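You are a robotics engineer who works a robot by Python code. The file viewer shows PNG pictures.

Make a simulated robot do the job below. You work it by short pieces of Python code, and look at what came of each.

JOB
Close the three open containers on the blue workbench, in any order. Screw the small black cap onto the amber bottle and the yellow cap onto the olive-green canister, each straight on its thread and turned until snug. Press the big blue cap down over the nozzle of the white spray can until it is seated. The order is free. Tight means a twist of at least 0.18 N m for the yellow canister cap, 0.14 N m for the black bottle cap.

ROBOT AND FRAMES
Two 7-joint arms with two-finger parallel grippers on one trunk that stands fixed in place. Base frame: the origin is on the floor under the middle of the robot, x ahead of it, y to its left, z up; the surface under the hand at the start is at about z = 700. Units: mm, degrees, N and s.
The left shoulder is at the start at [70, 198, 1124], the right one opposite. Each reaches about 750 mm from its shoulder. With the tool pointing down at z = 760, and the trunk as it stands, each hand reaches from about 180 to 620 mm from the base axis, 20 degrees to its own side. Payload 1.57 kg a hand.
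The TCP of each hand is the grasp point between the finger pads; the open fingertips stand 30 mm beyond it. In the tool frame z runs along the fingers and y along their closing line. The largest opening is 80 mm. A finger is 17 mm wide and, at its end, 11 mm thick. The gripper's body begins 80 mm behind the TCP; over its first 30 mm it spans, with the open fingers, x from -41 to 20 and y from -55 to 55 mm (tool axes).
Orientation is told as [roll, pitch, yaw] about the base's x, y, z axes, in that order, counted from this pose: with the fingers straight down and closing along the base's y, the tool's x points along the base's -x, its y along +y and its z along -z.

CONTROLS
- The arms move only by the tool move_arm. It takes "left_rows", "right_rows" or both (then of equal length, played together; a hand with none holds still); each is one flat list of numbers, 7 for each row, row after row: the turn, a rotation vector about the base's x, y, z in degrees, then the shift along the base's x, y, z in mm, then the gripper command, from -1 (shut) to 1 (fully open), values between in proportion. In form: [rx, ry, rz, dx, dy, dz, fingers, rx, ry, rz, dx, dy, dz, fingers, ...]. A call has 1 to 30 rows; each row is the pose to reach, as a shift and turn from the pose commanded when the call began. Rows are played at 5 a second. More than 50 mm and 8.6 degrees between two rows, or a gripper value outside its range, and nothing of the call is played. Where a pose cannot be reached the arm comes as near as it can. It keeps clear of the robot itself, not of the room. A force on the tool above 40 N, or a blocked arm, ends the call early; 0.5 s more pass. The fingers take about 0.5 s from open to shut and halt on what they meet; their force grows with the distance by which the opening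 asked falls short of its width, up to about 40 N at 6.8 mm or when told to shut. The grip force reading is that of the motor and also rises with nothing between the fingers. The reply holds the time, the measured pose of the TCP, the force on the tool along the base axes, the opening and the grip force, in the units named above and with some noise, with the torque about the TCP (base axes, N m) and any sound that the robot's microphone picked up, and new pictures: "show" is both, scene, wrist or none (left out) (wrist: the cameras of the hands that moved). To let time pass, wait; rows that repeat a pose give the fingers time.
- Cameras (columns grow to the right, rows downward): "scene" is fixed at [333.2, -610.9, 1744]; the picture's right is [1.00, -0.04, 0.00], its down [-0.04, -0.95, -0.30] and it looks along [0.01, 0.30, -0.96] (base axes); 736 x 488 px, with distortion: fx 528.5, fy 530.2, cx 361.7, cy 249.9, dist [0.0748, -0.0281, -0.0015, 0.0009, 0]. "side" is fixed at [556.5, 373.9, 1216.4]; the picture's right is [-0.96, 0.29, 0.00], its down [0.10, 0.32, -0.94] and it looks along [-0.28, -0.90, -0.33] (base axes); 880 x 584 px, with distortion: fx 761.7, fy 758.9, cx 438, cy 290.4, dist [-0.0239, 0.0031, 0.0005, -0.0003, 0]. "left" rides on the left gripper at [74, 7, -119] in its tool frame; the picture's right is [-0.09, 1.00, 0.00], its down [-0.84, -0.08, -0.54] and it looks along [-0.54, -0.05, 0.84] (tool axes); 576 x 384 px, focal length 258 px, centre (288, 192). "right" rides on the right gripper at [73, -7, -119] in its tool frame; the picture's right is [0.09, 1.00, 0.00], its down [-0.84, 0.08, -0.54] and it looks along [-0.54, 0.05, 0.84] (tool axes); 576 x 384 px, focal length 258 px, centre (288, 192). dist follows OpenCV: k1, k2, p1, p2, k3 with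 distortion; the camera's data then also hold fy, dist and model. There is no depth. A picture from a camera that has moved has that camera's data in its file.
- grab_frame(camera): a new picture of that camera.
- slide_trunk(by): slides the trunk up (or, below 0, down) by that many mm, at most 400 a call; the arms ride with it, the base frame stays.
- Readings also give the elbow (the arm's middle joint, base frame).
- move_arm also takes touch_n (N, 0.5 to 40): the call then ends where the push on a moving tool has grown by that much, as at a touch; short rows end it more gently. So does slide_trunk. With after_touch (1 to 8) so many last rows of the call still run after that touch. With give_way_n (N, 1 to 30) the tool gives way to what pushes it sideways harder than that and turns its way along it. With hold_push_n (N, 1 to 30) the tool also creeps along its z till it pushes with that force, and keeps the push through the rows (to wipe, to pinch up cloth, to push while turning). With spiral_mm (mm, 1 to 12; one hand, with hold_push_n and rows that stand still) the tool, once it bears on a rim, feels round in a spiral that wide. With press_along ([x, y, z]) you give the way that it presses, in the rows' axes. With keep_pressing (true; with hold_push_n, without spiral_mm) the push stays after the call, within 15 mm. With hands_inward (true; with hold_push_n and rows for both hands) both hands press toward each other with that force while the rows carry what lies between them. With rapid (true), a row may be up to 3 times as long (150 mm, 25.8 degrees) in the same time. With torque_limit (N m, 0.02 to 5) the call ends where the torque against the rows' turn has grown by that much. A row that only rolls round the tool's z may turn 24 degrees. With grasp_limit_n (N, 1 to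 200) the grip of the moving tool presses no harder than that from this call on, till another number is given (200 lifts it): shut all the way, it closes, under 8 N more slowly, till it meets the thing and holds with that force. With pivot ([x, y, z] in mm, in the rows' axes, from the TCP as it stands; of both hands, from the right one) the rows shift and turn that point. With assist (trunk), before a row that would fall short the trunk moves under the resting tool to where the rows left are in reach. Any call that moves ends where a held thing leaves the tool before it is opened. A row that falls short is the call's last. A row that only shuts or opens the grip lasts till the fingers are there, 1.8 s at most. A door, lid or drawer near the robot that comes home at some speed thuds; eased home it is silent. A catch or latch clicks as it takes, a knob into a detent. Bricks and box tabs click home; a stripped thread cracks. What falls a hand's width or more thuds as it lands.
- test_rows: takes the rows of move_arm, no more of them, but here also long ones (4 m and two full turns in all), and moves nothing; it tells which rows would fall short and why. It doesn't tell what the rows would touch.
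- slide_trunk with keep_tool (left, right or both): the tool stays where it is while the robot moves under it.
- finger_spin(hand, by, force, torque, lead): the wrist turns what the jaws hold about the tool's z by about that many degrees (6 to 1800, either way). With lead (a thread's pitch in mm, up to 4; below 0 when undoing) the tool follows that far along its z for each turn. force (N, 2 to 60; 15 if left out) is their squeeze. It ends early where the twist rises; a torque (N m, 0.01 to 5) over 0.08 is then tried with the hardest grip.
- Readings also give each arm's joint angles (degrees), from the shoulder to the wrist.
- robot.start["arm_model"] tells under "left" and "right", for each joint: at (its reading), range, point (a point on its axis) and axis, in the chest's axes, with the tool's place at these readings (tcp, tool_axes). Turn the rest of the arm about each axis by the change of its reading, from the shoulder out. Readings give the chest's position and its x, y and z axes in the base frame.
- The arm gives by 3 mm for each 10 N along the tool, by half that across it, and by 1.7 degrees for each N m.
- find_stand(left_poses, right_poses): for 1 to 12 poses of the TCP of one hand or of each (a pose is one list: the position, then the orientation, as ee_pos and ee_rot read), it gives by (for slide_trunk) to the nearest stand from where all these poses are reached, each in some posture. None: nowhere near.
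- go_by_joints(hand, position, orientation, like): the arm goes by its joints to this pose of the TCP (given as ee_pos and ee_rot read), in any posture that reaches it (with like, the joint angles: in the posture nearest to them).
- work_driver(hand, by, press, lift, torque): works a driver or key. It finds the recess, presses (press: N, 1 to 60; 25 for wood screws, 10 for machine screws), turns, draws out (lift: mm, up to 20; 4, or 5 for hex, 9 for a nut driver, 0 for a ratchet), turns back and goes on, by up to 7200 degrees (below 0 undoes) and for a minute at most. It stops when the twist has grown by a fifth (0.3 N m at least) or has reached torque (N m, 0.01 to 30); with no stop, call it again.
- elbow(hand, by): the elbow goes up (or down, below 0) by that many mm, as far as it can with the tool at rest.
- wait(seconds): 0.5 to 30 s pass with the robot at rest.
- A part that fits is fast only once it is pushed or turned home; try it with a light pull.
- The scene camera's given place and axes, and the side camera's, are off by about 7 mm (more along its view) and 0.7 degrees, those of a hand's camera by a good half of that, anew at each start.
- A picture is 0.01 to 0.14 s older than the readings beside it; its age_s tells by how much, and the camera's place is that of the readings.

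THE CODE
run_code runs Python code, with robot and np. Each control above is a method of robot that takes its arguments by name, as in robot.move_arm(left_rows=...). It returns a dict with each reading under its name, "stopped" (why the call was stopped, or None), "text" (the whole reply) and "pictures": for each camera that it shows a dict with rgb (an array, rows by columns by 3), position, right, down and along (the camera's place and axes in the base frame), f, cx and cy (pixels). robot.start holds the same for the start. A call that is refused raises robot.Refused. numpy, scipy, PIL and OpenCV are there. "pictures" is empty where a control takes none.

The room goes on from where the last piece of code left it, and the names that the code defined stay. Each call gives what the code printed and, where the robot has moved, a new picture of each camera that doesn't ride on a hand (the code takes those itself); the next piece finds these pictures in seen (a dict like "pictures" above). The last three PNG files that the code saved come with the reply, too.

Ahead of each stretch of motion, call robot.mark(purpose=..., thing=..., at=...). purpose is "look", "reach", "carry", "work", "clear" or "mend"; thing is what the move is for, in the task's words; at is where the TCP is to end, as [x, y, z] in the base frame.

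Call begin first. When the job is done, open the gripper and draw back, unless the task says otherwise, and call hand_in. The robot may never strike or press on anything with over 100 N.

Request:
begin()

```text
The code runs in /workdir/runs/start0.
clock: 0.0
left_ee_pos: [388.4, -42.3, 1126.9]
left_ee_rot: [0.0, 0.1, 0.0]
left_ft_force: [0.2, 0.4, -0.5]
left_moment: [0.01, -0.01, -0.03]
left_gripper_width: 79.8
left_gripper_force: 0.1
left_joint angles: [117.4, 12.0, -76.8, 91.4, 118.4, -106.5, 86.8]
left_elbow: [289.5, 222.3, 1245.9]
right_ee_pos: [365.5, -398.7, 1108.1]
right_ee_rot: [0.0, 0.2, 0.1]
right_ft_force: [0.1, 0.1, 0.5]
right_moment: [0.01, 0.02, -0.03]
right_gripper_width: 80.2
right_gripper_force: 0.1
right_joint angles: [6.7, 109.9, 19.6, 107.0, 117.9, -107.7, 23.8]
right_elbow: [85.6, -431.9, 1222.0]
trunk travel left (down, up): [-697.0, 243.0]
chest position: [3.5, -2.0, 1123.2]
chest axes: [[1.0, 0.0002, -0.0021], [-0.0002, 1.0, 0.0014], [0.0021, -0.0014, 1.0]]
at 0 s; pictures: scene, side
```

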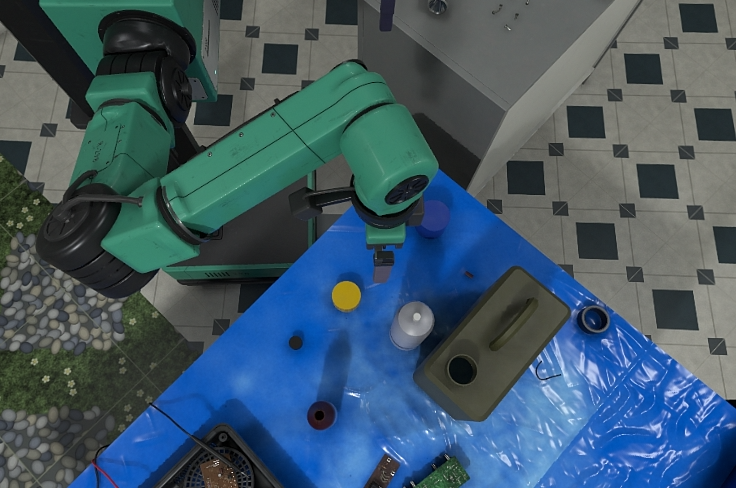

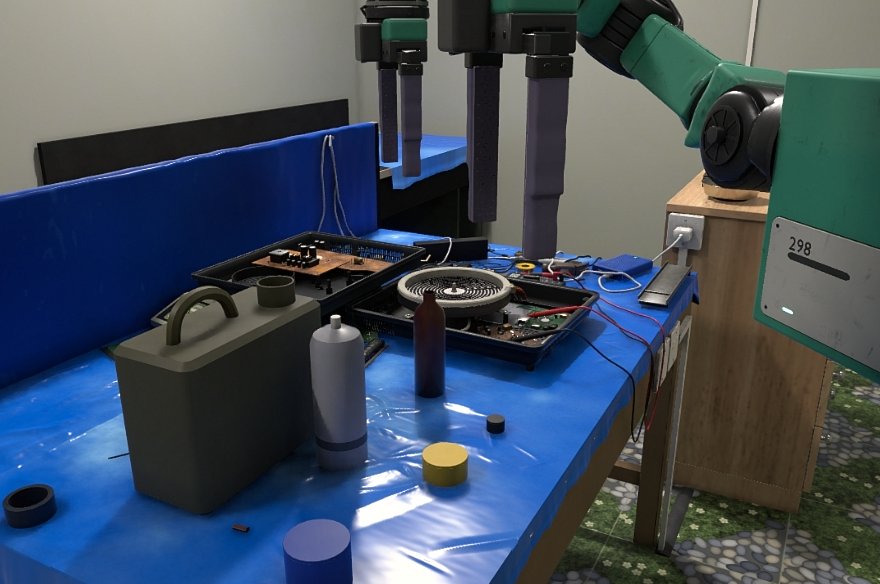

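```python
import cv2, json
from PIL import Image
print(robot.start.keys())
for k,v in robot.start.items():
    if k not in('pictures','text'): print(k, v)
P={}
for c in ['scene','side','left','right']:
    r=robot.grab_frame(camera=c)
    p=r['pictures'][c]; P[c]=p
    print(c,{k:(v if k!='rgb' else v.shape) for k,v in p.items()})
Image.fromarray(P['left']['rgb']).resize((1152,768),Image.LANCZOS).save('l.png')
Image.fromarray(P['right']['rgb']).resize((1152,768),Image.LANCZOS).save('r.png')
Image.fromarray(P['scene']['rgb'][170:488,230:640]).resize((1640,1272),Image.LANCZOS).save('s.png')
```

```text
dict_keys(['stopped', 'text', 'clock', 'left_ee_pos', 'left_ee_rot', 'left_ft_force', 'left_moment', 'left_gripper_width', 'left_gripper_force', 'left_joint angles', 'left_elbow', 'right_ee_pos', 'right_ee_rot', 'right_ft_force', 'right_moment', 'right_gripper_width', 'right_gripper_force', 'right_joint angles', 'right_elbow', 'trunk travel left (down, up)', 'chest position', 'chest axes', 'pictures', 'arm_model'])
stopped None
clock 0.0
left_ee_pos [388.4, -42.3, 1126.9]
left_ee_rot [0.0, 0.1, 0.0]
left_ft_force [0.2, 0.4, -0.5]
left_moment [0.01, -0.01, -0.03]
left_gripper_width 79.8
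left_gripper_force 0.1
left_joint angles [117.4, 12.0, -76.8, 91.4, 118.4, -106.5, 86.8]
left_elbow [289.5, 222.3, 1245.9]
right_ee_pos [365.5, -398.7, 1108.1]
right_ee_rot [0.0, 0.2, 0.1]
right_ft_force [0.1, 0.1, 0.5]
right_moment [0.01, 0.02, -0.03]
right_gripper_width 80.2
right_gripper_force 0.1
right_joint angles [6.7, 109.9, 19.6, 107.0, 117.9, -107.7, 23.8]
right_elbow [85.6, -431.9, 1222.0]
trunk travel left (down, up) [-697.0, 243.0]
chest position [3.5, -2.0, 1123.2]
chest axes [[1.0, 0.0002, -0.0021], [-0.0002, 1.0, 0.0014], [0.0021, -0.0014, 1.0]]
arm_model {'left': {'at': [117.39, 11.97, -76.84, 91.39, 118.4, -106.49, 86.8], 'range': [[-66.0, 170.0], [-23.0, 147.0], [-147.0, 147.0], [2.0, 144.0], [-164.0, 164.0], [-115.0, 115.0], [-172.0, 172.0]], 'point': [[67.6, 135.1, 0.3], [67.6, 200.0, 0.2], [132.6, 215.6, 34.0], [286.4, 225.5, 121.2], [315.4, 143.3, 160.0], [383.0, -39.0, 215.6], [383.2, -39.1, 160.6]], 'axis': [[0.0, -1.0, 0.0014], [-0.4619, 0.0013, 0.8869], [-0.8676, -0.2081, -0.4515], [0.4917, -0.224, -0.8415], [-0.0529, 0.9569, -0.2856], [-0.9984, -0.0561, -0.0032], [-0.0033, 0.0017, 1.0]], 'slides': [False, False, False, False, False, False, False], 'tcp': [383.7, -39.4, 5.6], 'tool_axes': [[-1.0, -0.0002, -0.0033], [-0.0002, 1.0, -0.0017], [0.0033, -0.0017, -1.0]]}, 'right': {'at': [6.68, 109.88, 19.6, 107.03, 117.92, -107.74, 23.76], 'range': [[-66.0, 170.0], [-23.0, 147.0], [-147.0, 147.0], [2.0, 144.0], [-164.0, 164.0], [-115.0, 115.0], [-172.0, 172.0]], 'point': [[67.6, -131.9, 0.6], [67.6, -196.8, 0.7], [64.6, -267.2, 26.1], [82.5, -428.4, 97.2], [168.2, -417.3, 137.7], [360.2, -395.2, 197.3], [360.3, -395.3, 142.3]], 'axis': [[0.0, -1.0, 0.0014], [-0.993, -0.0002, -0.1184], [-0.0403, -0.9399, 0.339], [-0.4379, 0.3215, 0.8395], [0.8705, 0.385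, 0.3066], [0.4035, -0.915, 0.0031], [0.0031, -0.0021, -1.0]], 'slides': [False, False, False, False, False, False, False], 'tcp': [360.8, -395.6, -12.7], 'tool_axes': [[-1.0, -0.0007, -0.0031], [-0.0007, 1.0, -0.0021], [0.0031, -0.0021, -1.0]]}}
scene {'position': array([ 333.2, -610.9, 1744. ]), 'right': array([ 0.9992, -0.0405,  0.    ]), 'down': array([-0.0387, -0.9546, -0.2954]), 'along': array([ 0.012 ,  0.2952, -0.9554]), 'f': 528.5, 'cx': 361.7, 'cy': 249.9, 'fy': 530.2, 'dist': array([ 0.0748, -0.0281, -0.0015,  0.0009,  0.    ]), 'model': 'radial', 'age_s': 0.04, 'rgb': (488, 736, 3)}
side {'position': array([ 556.5,  373.9, 1216.4]), 'right': array([-0.9559,  0.2937,  0.    ]), 'down': array([ 0.0975,  0.3175, -0.9432]), 'along': array([-0.277 , -0.9016, -0.3321]), 'f': 761.7, 'cx': 438.0, 'cy': 290.4, 'fy': 758.9, 'dist': array([-0.0239,  0.0031,  0.0005, -0.0003,  0.    ]), 'model': 'radial', 'age_s': 0.029, 'rgb': (584, 880, 3)}
left {'position': array([ 314.8,  -35.9, 1245.4]), 'right': array([0.0944, 0.9955, 0.0011]), 'down': array([ 0.8375, -0.08  ,  0.5406]), 'along': array([ 0.5383, -0.0502, -0.8413]), 'f': 258.3, 'cx': 288.0, 'cy': 192.0, 'age_s': 0.041, 'rgb': (384, 576, 3)}
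right {'position': array([ 292.3, -406.2, 1228.1]), 'right': array([-9.250e-02,  9.957e-01,  9.000e-04]), 'down': array([0.8366, 0.0773, 0.5424]), 'along': array([ 0.54  ,  0.0509, -0.8402]), 'f': 258.3, 'cx': 288.0, 'cy': 192.0, 'age_s': 0.04, 'rgb': (384, 576, 3)}
at 0 s; pictures: l.png, r.png, s.png
```

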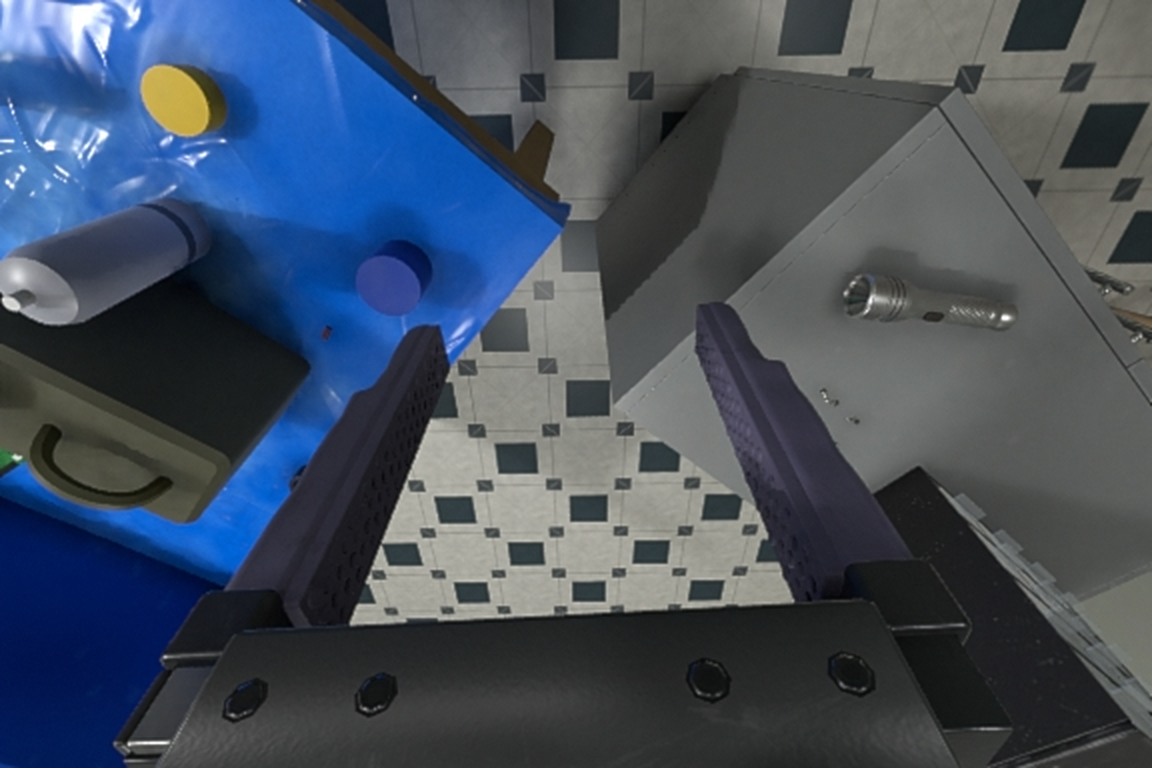

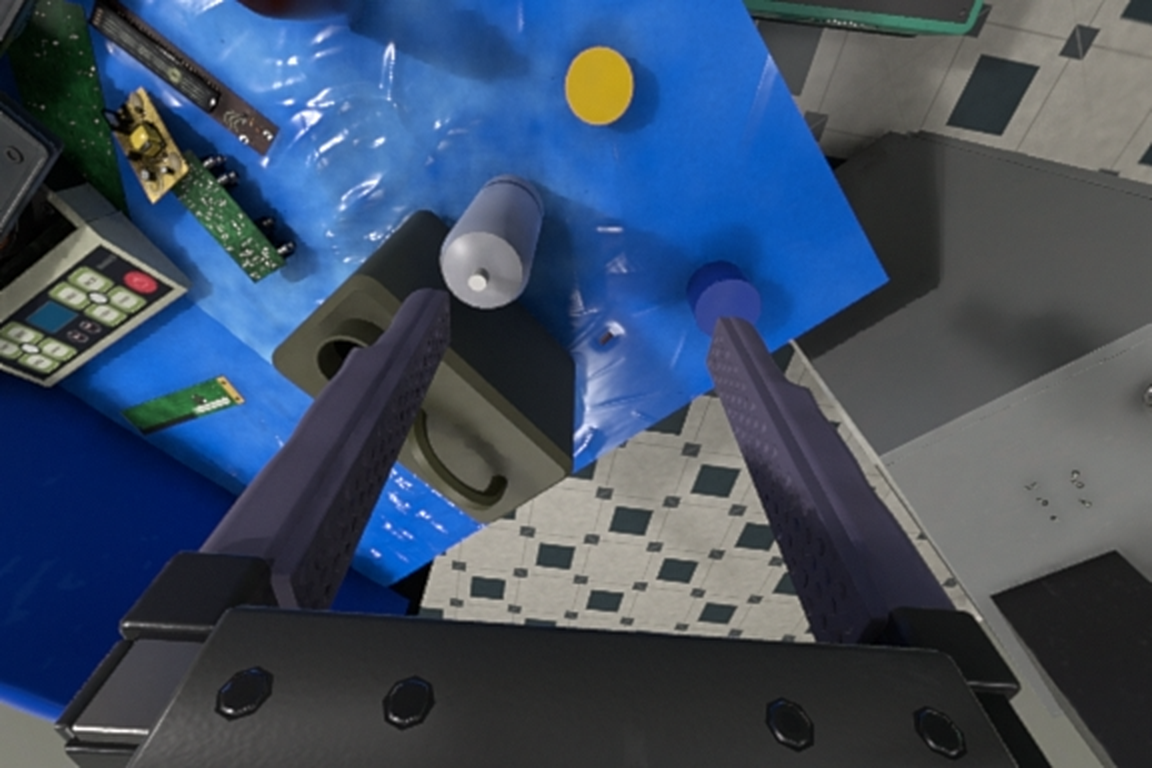

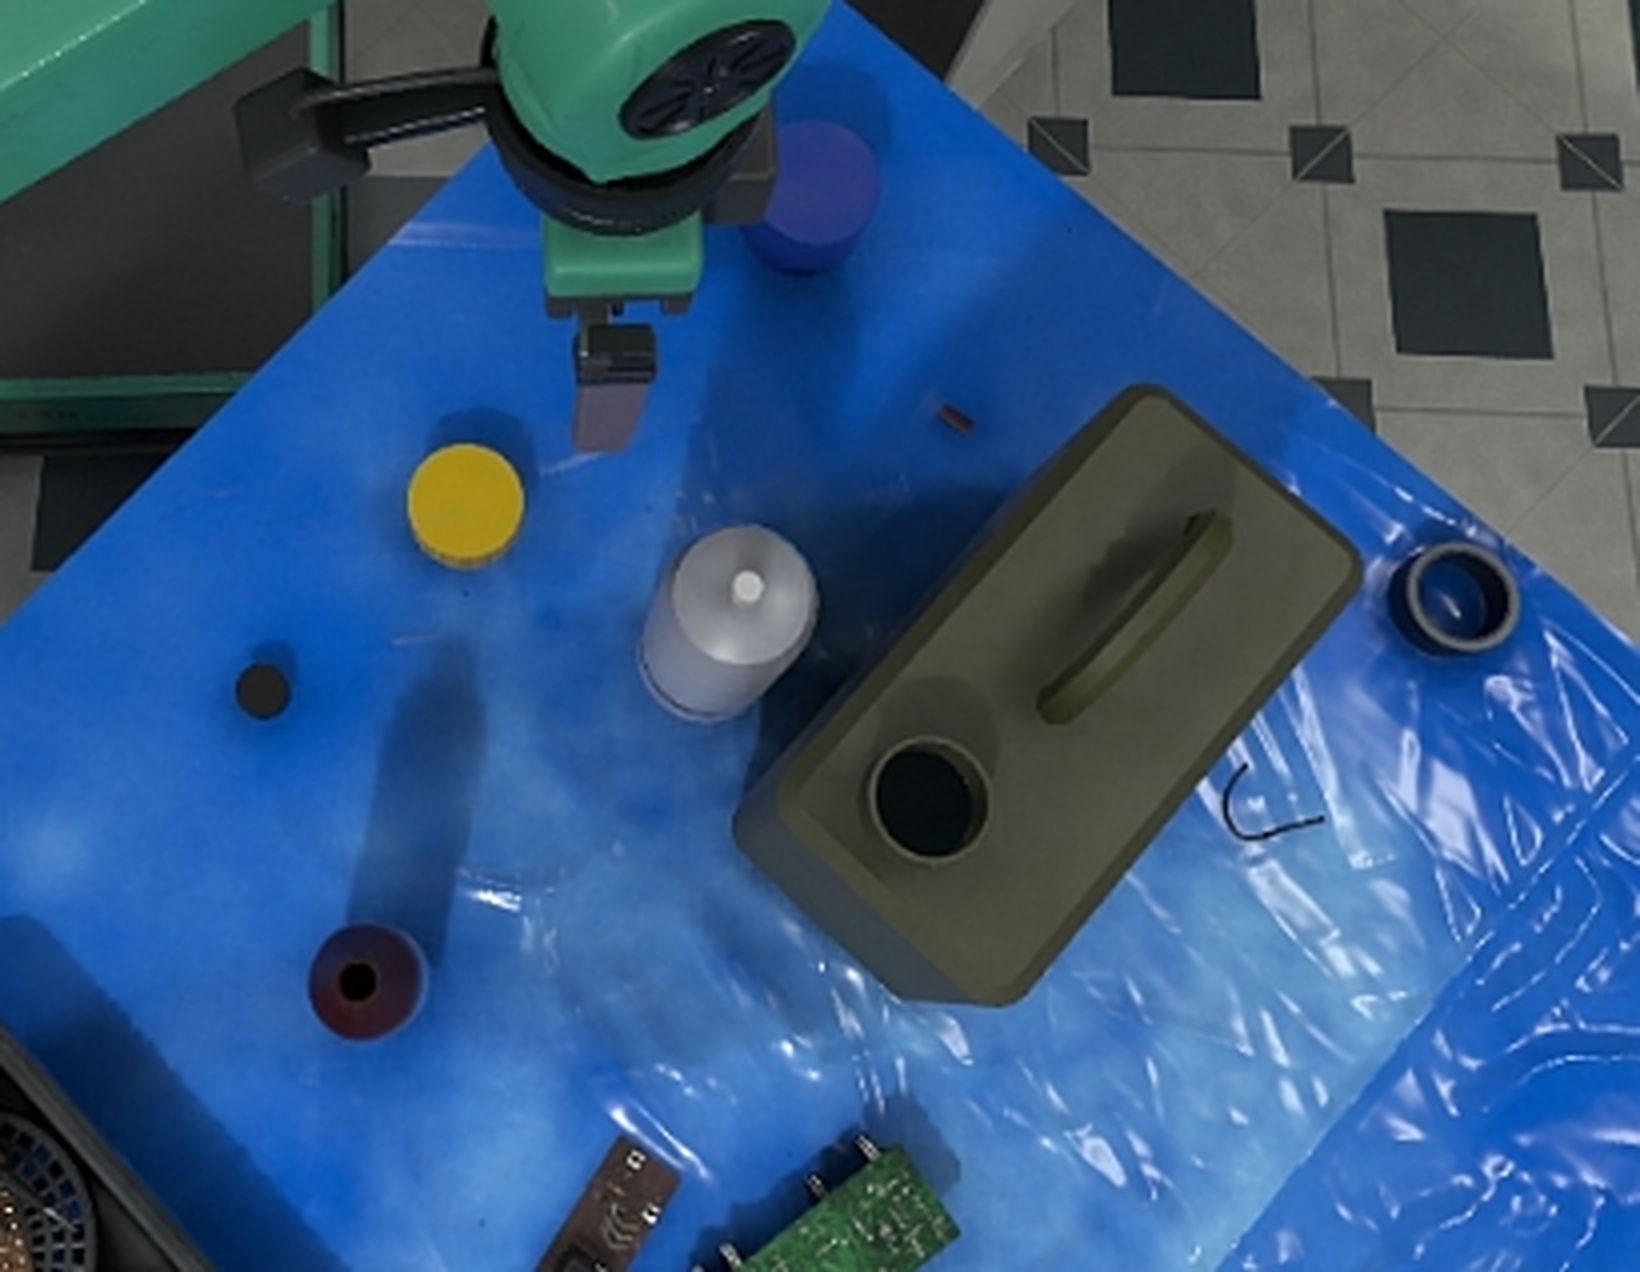

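```python
from scipy.spatial.transform import Rotation as Rot
from scipy.optimize import least_squares
def Kd(p):
    K=np.array([[p['f'],0,p['cx']],[0,p.get('fy',p['f']),p['cy']],[0,0,1.]])
    return K,np.array(p.get('dist',np.zeros(5)),float)
def Rc(p): return np.array([p['right'],p['down'],p['along']],float)
def ray(p,uv):
    K,d=Kd(p)
    n=cv2.undistortPoints(np.array([[uv]],float),K,d)[0,0]
    v=Rc(p).T@np.array([n[0],n[1],1]); return np.array(p['position'],float),v/np.linalg.norm(v)
def proj(p,X):
    K,d=Kd(p); X=np.atleast_2d(np.array(X,float))
    Y=(X-p['position'])@Rc(p).T
    return cv2.projectPoints(Y,np.zeros(3),np.zeros(3),K,d)[0][:,0]
def onz(p,uv,z):
    o,v=ray(p,uv); return o+v*(z-o[2])/v[2]
def tri(obs):
    A=np.zeros((3,3));b=np.zeros(3)
    for p,uv in obs:
        o,v=ray(p,uv);M=np.eye(3)-np.outer(v,v);A+=M;b+=M@o
    X=np.linalg.solve(A,b)
    return X,[np.round(proj(p,X)[0]-uv,1) for p,uv in obs]
def avg(c,n=6):
    ims=[];
    for i in range(n):
        p=robot.grab_frame(camera=c)['pictures'][c]; ims.append(p['rgb'].astype(float))
    p=dict(p); p['rgb']=np.mean(ims,0).round().astype(np.uint8); return p
def crop(p,x0,y0,x1,y1,s,name=None,gain=1,gamma=1,grid=10,pts=None):
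    im=p['rgb'][y0:y1,x0:x1].astype(float)
    im=np.clip(255*(im*gain/255)**gamma,0,255).astype(np.uint8)
    im=cv2.resize(im,None,fx=s,fy=s,interpolation=cv2.INTER_CUBIC)
    if grid:
        for x in range((x0//grid+1)*grid,x1,grid):
            X=int((x-x0+.5)*s); cv2.line(im,(X,0),(X,8),(255,255,255),1); cv2.putText(im,str(x),(X-12,20),0,.38,(255,255,0),1)
        for y in range((y0//grid+1)*grid,y1,grid):
            Y=int((y-y0+.5)*s); cv2.line(im,(0,Y),(8,Y),(255,255,255),1); cv2.putText(im,str(y),(10,Y+4),0,.38,(255,255,0),1)
    if pts is not None:
        for q in pts: cv2.circle(im,(int((q[0]-x0+.5)*s),int((q[1]-y0+.5)*s)),1,(0,255,0),-1)
    if name: Image.fromarray(im).save(name)
    return im
for c in P: P[c]=avg(c)
P0=dict(P)
crop(P['side'],230,260,480,420,6,'a.png',gamma=.6);
crop(P['side'],270,390,520,584,6,'b.png',gamma=.7);
```

```text
at 0 s; pictures: a.png, b.png
```

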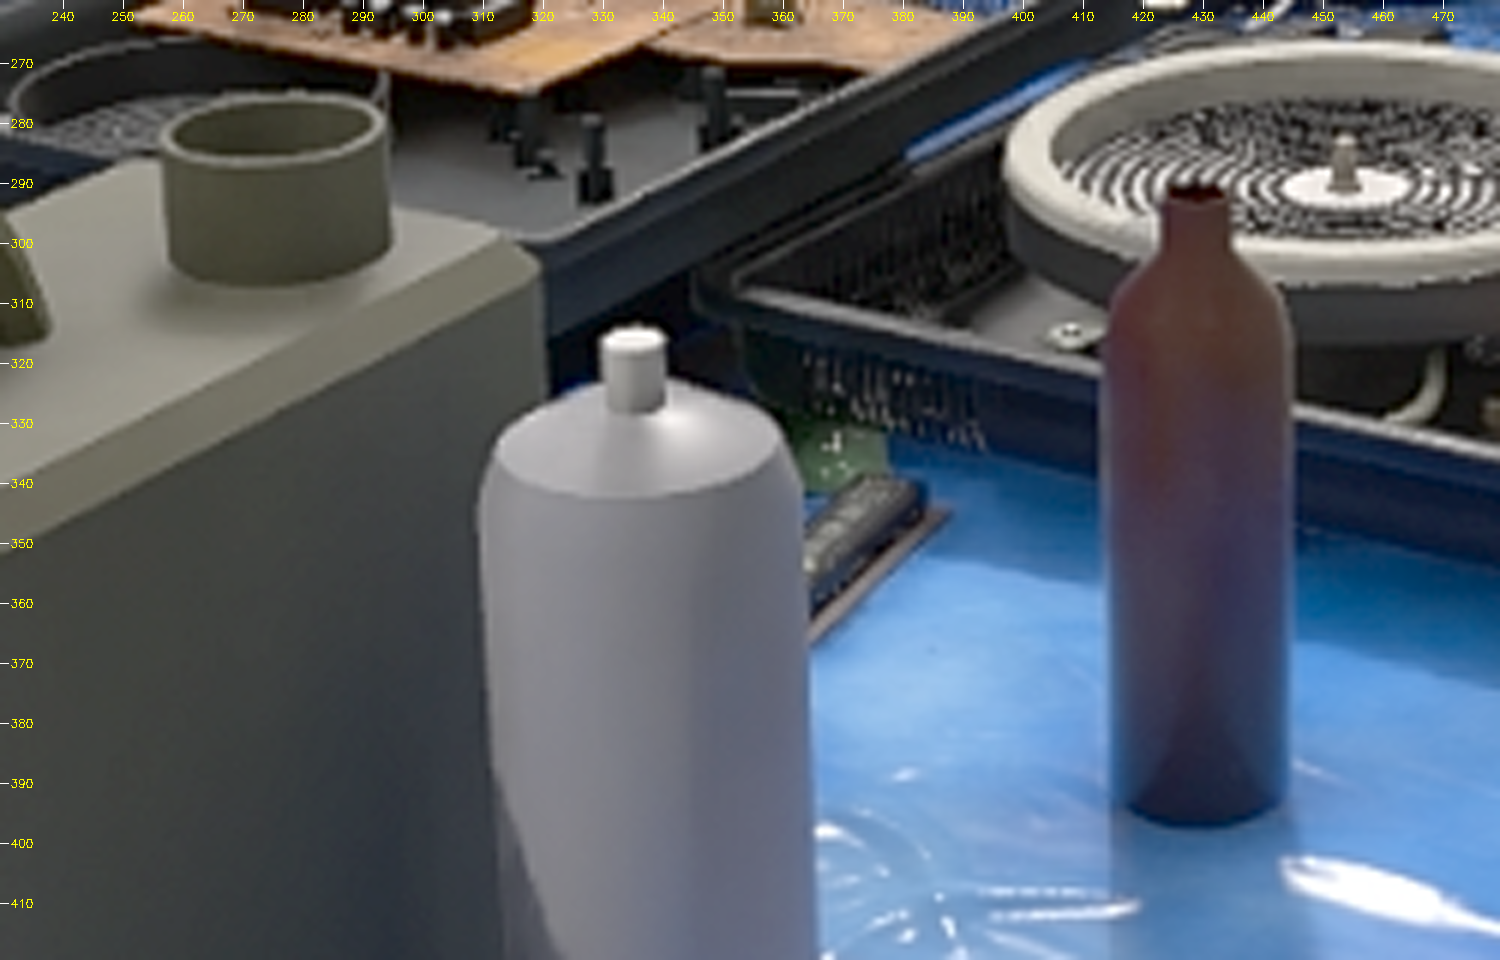

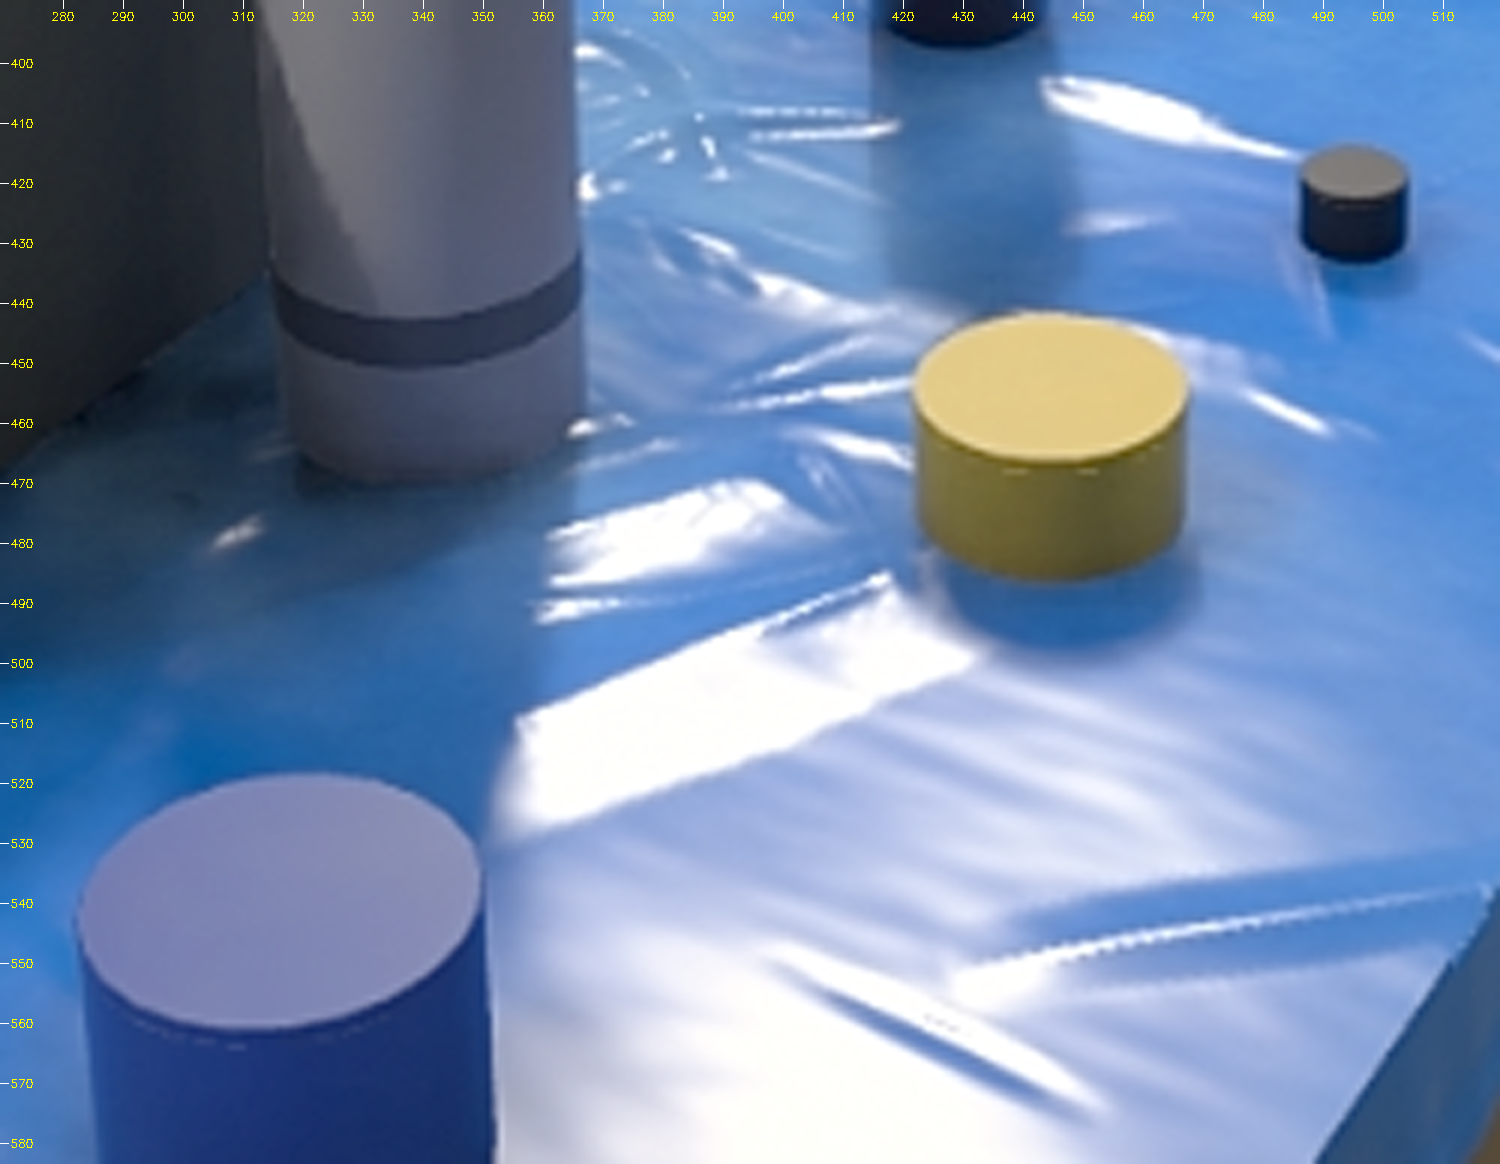

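```python
crop(P['scene'],280,190,490,440,5,'a.png',gamma=.7);
crop(P['right'],130,10,390,210,6,'b.png',gamma=.7);
crop(P['left'],0,20,240,180,6,'c.png',gamma=.7);
```

```text
at 0 s; pictures: a.png, b.png, c.png
```

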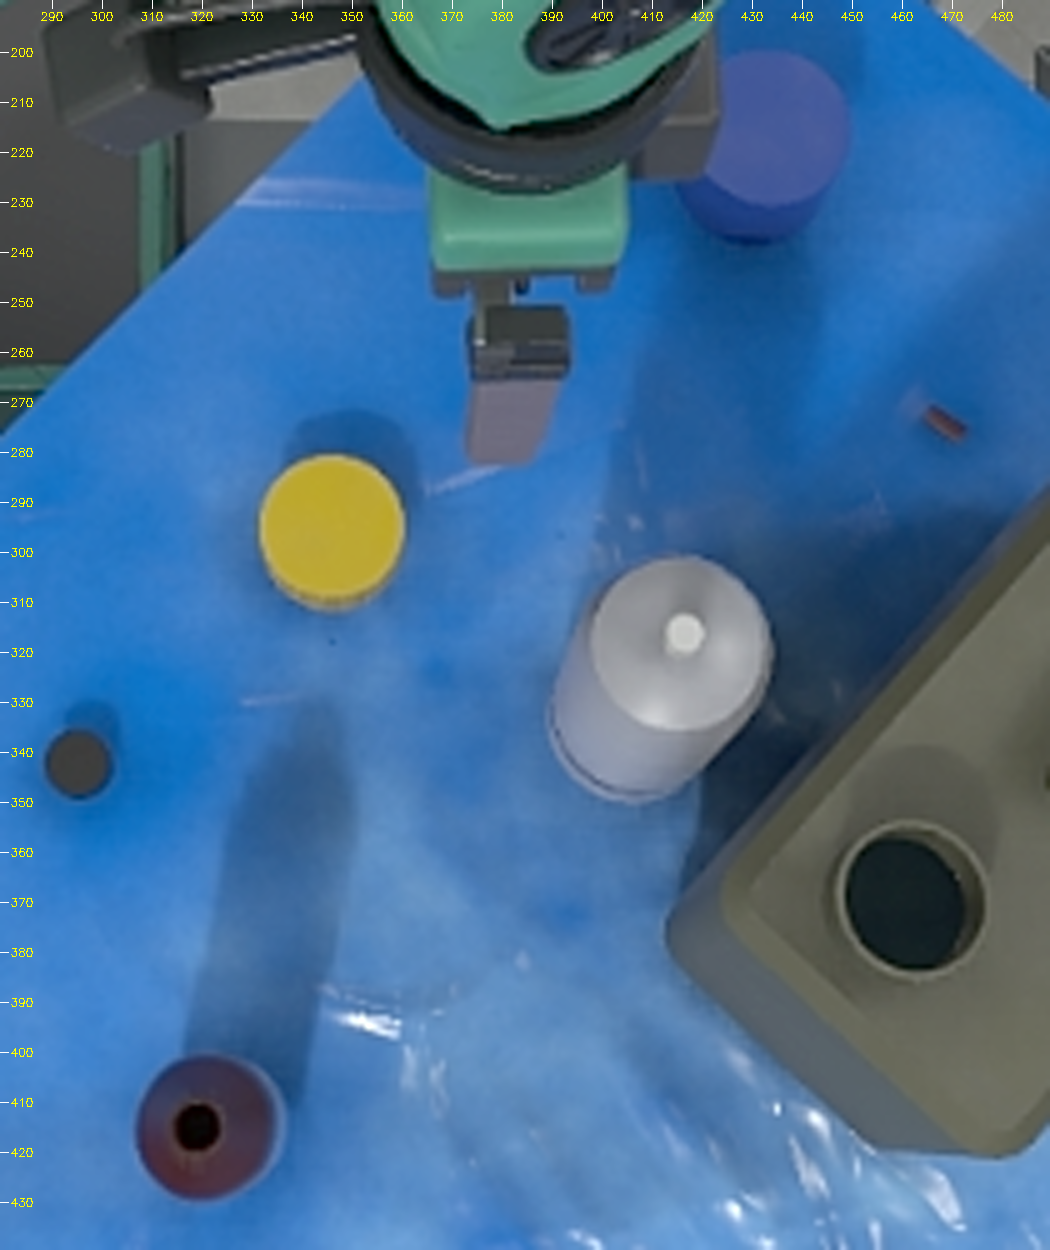

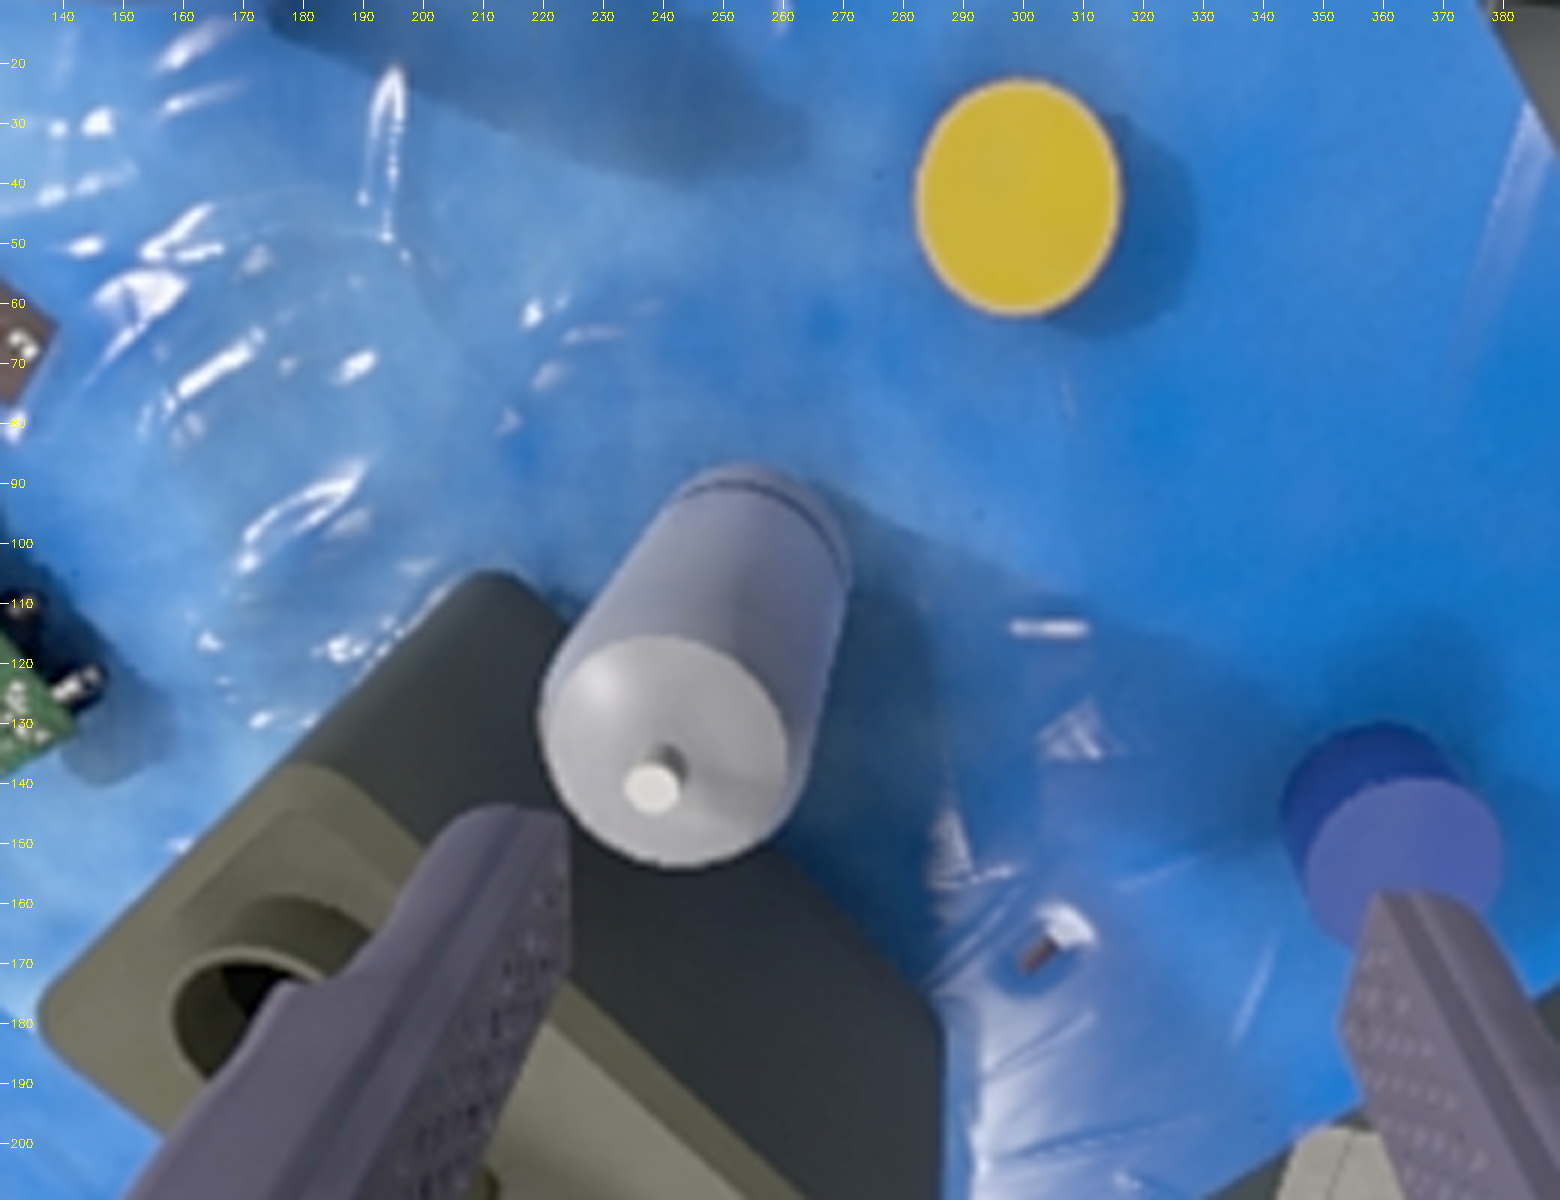

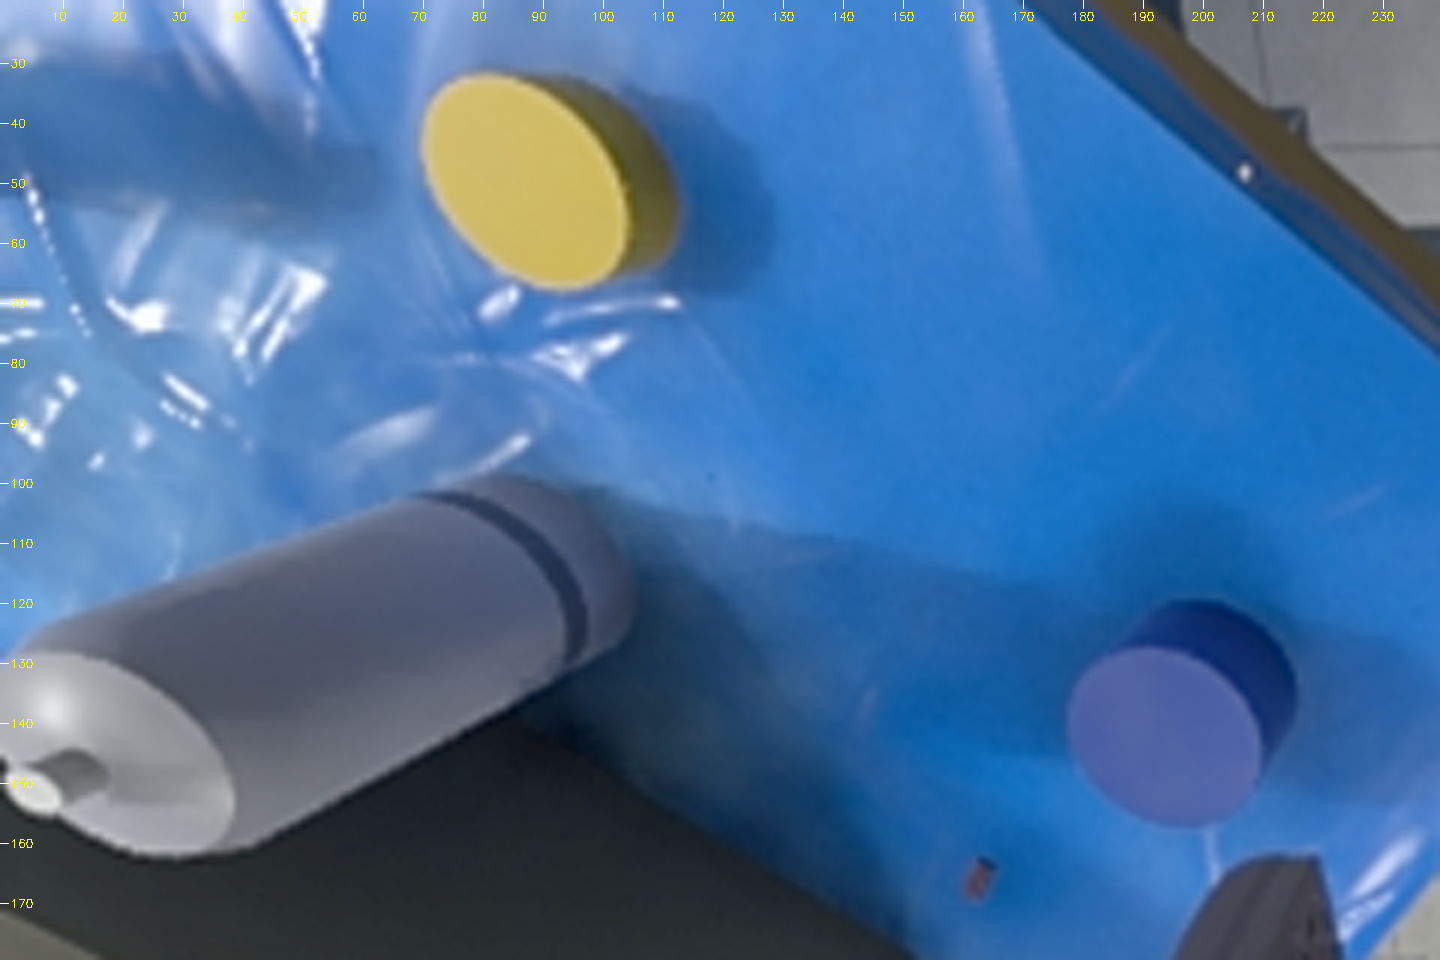

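```python
OBS=[]  # (point, camname, picture, uv, sigma)
def add(n,c,uv,s=.5,p=None): OBS.append((n,c,p if p is not None else P[c],np.array(uv,float),s))
for n,d in dict(
 ytop=dict(scene=(346,294.7),side=(444.8,453.6),right=(299.3,42.6),left=(87.4,50)),
 btop=dict(scene=(433.5,215.2),side=(316.3,539.0),left=(193.8,142.4)),
 noz=dict(scene=(416.6,316.3),side=(335.1,316.0),right=(238.1,140.8),left=(5.2,151.2)),
 ktop=dict(scene=(295.3,342.2),side=(495.1,418.1)),
 bottle=dict(scene=(319.0,415.0),side=(428.8,291.7)),
 neck=dict(scene=(461.9,369.7),side=(275.2,281.0)),
 red=dict(scene=(468.8,274.2),side=(240.5,527.5),right=(302.5,168.5),left=(162.8,166))).items():
    for c,uv in d.items(): add(n,c,uv,1 if n=='red' else .4)
def corr(p,e):
    q=dict(p); R=Rc(p); R2=Rot.from_rotvec(np.radians(e[3:])).as_matrix()@R
    q['position']=np.array(p['position'])+R.T@e[:3]; q['right'],q['down'],q['along']=R2; return q
CAMS=['scene','side','left','right']
SIG={'scene':[4,4,7,.45,.45,.45],'side':[4,4,7,.45,.45,.45],'left':[2.3,2.3,4,.25,.25,.25],'right':[2.3,2.3,4,.25,.25,.25]}
def bundle():
    names=sorted({o[0] for o in OBS})
    x0=np.concatenate([np.zeros(24)]+[tri([(o[2],o[3]) for o in OBS if o[0]==n])[0] for n in names])
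    def f(x):
        r=[x[6*i:6*i+6]/SIG[c] for i,c in enumerate(CAMS)]
        for n,c,p,uv,s in OBS:
            i=CAMS.index(c);j=names.index(n)
            r.append((proj(corr(p,x[6*i:6*i+6]),x[24+3*j:27+3*j])[0]-uv)/s)
        return np.concatenate(r)
    s=least_squares(f,x0); C=np.sqrt(np.diag(np.linalg.inv(s.jac.T@s.jac)))
    E={c:s.x[6*i:6*i+6] for i,c in enumerate(CAMS)}; X={n:s.x[24+3*j:27+3*j] for j,n in enumerate(names)}
    print('cost',s.cost)
    for c in E: print(c,E[c].round(2))
    for j,n in enumerate(names): print(n,X[n].round(1),C[24+3*j:27+3*j].round(1))
    return E,X
E,X=bundle()
Q={c:corr(P[c],E[c]) for c in P}
def diam(c,n,px): return px*((X[n]-Q[c]['position'])@Q[c]['along'])/Q[c]['f']
print('yellow',diam('side','ytop',46),'blue',diam('side','btop',67.3),'black',diam('side','ktop',18.2),'neck',diam('side','neck',37.6),'bottle neck',diam('side','bottle',11.4),'bottle',diam('side','bottle',32),'can',diam('side','noz',54.5),diam('side','noz',48.5))
def zfront(n,r,uv):
    # height of the near-side point on a cylinder
    o,v=ray(Q['side'],uv); c=X[n][:2]; h=v[:2]/np.linalg.norm(v[:2]); t=((c-o[:2])@h-r)/np.linalg.norm(v[:2]); return o[2]+t*v[2]
print(zfront('ytop',27.5,(444.8,486.6)),zfront('ktop',12.5,(495,433.2)),zfront('bottle',23,(429,397.5)),zfront('noz',32,(341,470.5)))
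print('neck base',zfront('neck',24,(276,307)),'can rim',zfront('noz',28,(336,342.3)),'bottle neck base',zfront('bottle',0,(428.8,301)),zfront('bottle',0,(428.8,316)),'can shoulder',zfront('noz',0,(336,344)))
```

```text
cost 6.978186082350115
scene [-0.18 -0.03 14.03  0.09 -0.14  0.2 ]
side [-3.21 -2.95 -6.04 -0.27 -0.13 -0.01]
left [ 1.37  0.38 -5.02 -0.08 -0.06  0.13]
right [-1.77 -1.36  2.01 -0.03  0.17  0.1 ]
bottle [ 269.8 -606.   863.5] [2.5 3.3 4.4]
btop [ 491.6 -241.5  755.1] [2.6 2.3 4.3]
ktop [ 216.1 -474.   720.5] [2.6 3.  5.1]
neck [ 487.9 -549.7  919. ] [2.6 2.9 3.8]
noz [ 428.4 -463.5  896.6] [2.3 2.5 3.6]
red [ 560.2 -351.1  705.6] [3.1 2.8 5. ]
ytop [ 314.7 -388.6  732.4] [2.4 2.5 4.7]
yellow 55.57788212136028 blue 64.55600674218678 black 24.583825285418857 neck 47.19782380775221 bottle neck 16.255564067462107 bottle 45.62965352270065 can 64.56336560321301 57.455472142308835
704.1514797991227 704.3725765714671 706.7962292896499 704.8196757019107
neck base 892.8578837757351 can rim 874.5980585618634 bottle neck base 849.4080940151268 826.3187656213404 can shoulder 860.5961020086077
at 0 s; pictures: none, as the robot has not moved
```

```python
AM=robot.start['arm_model']
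def fk(q,hand='right',chest=(3.5,-2,1123.2),allp=False):
    m=AM[hand]; R=np.eye(3); t=np.zeros(3); pts=[]
    for i in range(7):
        p=np.array(m['point'][i]); a=np.array(m['axis'][i]); a=a/np.linalg.norm(a)
        pts.append(R@p+t)
        Ri=Rot.from_rotvec(a*np.radians(q[i]-m['at'][i])).as_matrix()
        t=t+R@(p-Ri@p); R=R@Ri
    A=np.array(robot.start['chest axes']).T
    T=A@(R@np.array(m['tcp'])+t)+chest; RT=A@R@np.array(m['tool_axes']).T
    if allp: return T,RT,[A@p+chest for p in pts]
    return T,RT
q=list(AM['right']['at'])
for e in [2,5,10,15,20,25,30,40]:
    q[3]=e; _,_,pp=fk(q,allp=True); print(e,np.linalg.norm(pp[5]-pp[1]))
print(pp[1])
for nm,pos in dict(neck=[488,-550,930],neckhi=[488,-550,965],neck2=[492,-554,930],can=[428,-463,915],bottle=[270,-606,882],k=[216,-474,737],y=[315,-389,740],b=[492,-241,755]).items():
    try:
        r=robot.find_stand(right_poses=[pos+[0,0,a] for a in (0,90,-90)]); print(nm,r['text'])
    except robot.Refused as e: print(nm,e)
p0=np.array(robot.start['right_ee_pos'])
print(robot.test_rows(right_rows=[0,0,0,*(np.array([488,-550,965])-p0),1,0,0,0,*(np.array([488,-550,930])-p0),1,0,0,-90,*(np.array([488,-550,930])-p0),1])['text'])
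```

```text
2 539.79597546391
5 542.0488525438147
10 544.9851974516531
15 546.8936732936962
20 547.7705465551353
25 547.614101737557
30 546.4246436965306
40 540.9580040408232
[  71.14083 -198.78746 1123.48252]
neck by: None
neckhi by: None
neck2 by: None
can by: 0.0
bottle by: 0.0
k by: 0.0
y by: 0.0
b by: -100.0
right hand would fall short: row 1, 2, 3 (row 1: joint 1 at its end (1 is at the shoulder); short by 3.0 mm and 0.0 degrees; another posture of the arm reaches the last pose; with assist the robot looks for a place from which the rows are in reach)
at 0 s; pictures: scene, side
```

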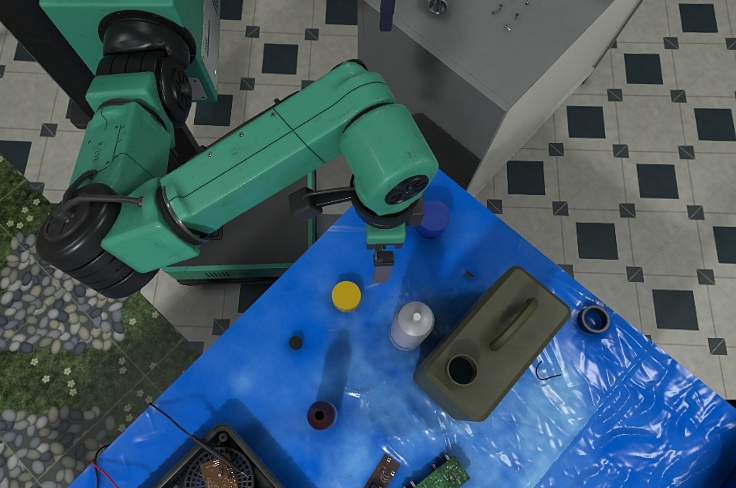

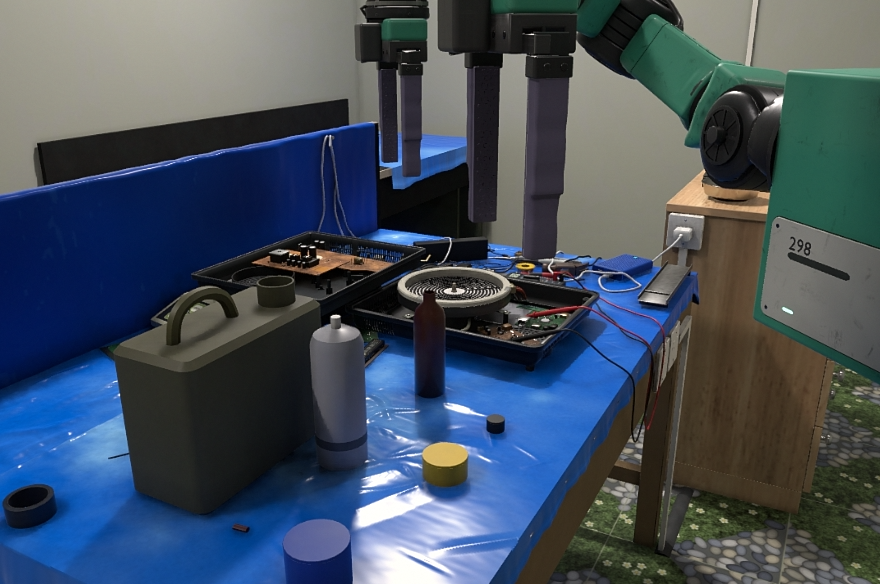

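```python
S=np.array([71.1,-198.8]); u=X['neck'][:2]-S; print(np.linalg.norm(u)); u/=np.linalg.norm(u); print(u)
for d in [520,530,535,540,543,546,550]:
    pos=np.r_[S+u*d,930]
    print(d,robot.find_stand(right_poses=[list(pos)+[0,0,0]])['text'],robot.test_rows(right_rows=[0,0,0,*(np.array([315,-389,740])-p0),1,0,0,0,*(np.array([315,-389,960])-p0),1,0,0,0,*(pos-p0),1])['text'])
```

```text
544.845884457959
[ 0.7650204  -0.64400604]
520 by: 0.0 every row is in reach
530 by: None every row is in reach
535 by: None every row is in reach
540 by: None every row is in reach
543 by: None every row is in reach
546 by: None every row is in reach
550 by: None every row is in reach
at 0 s; pictures: scene, side
```

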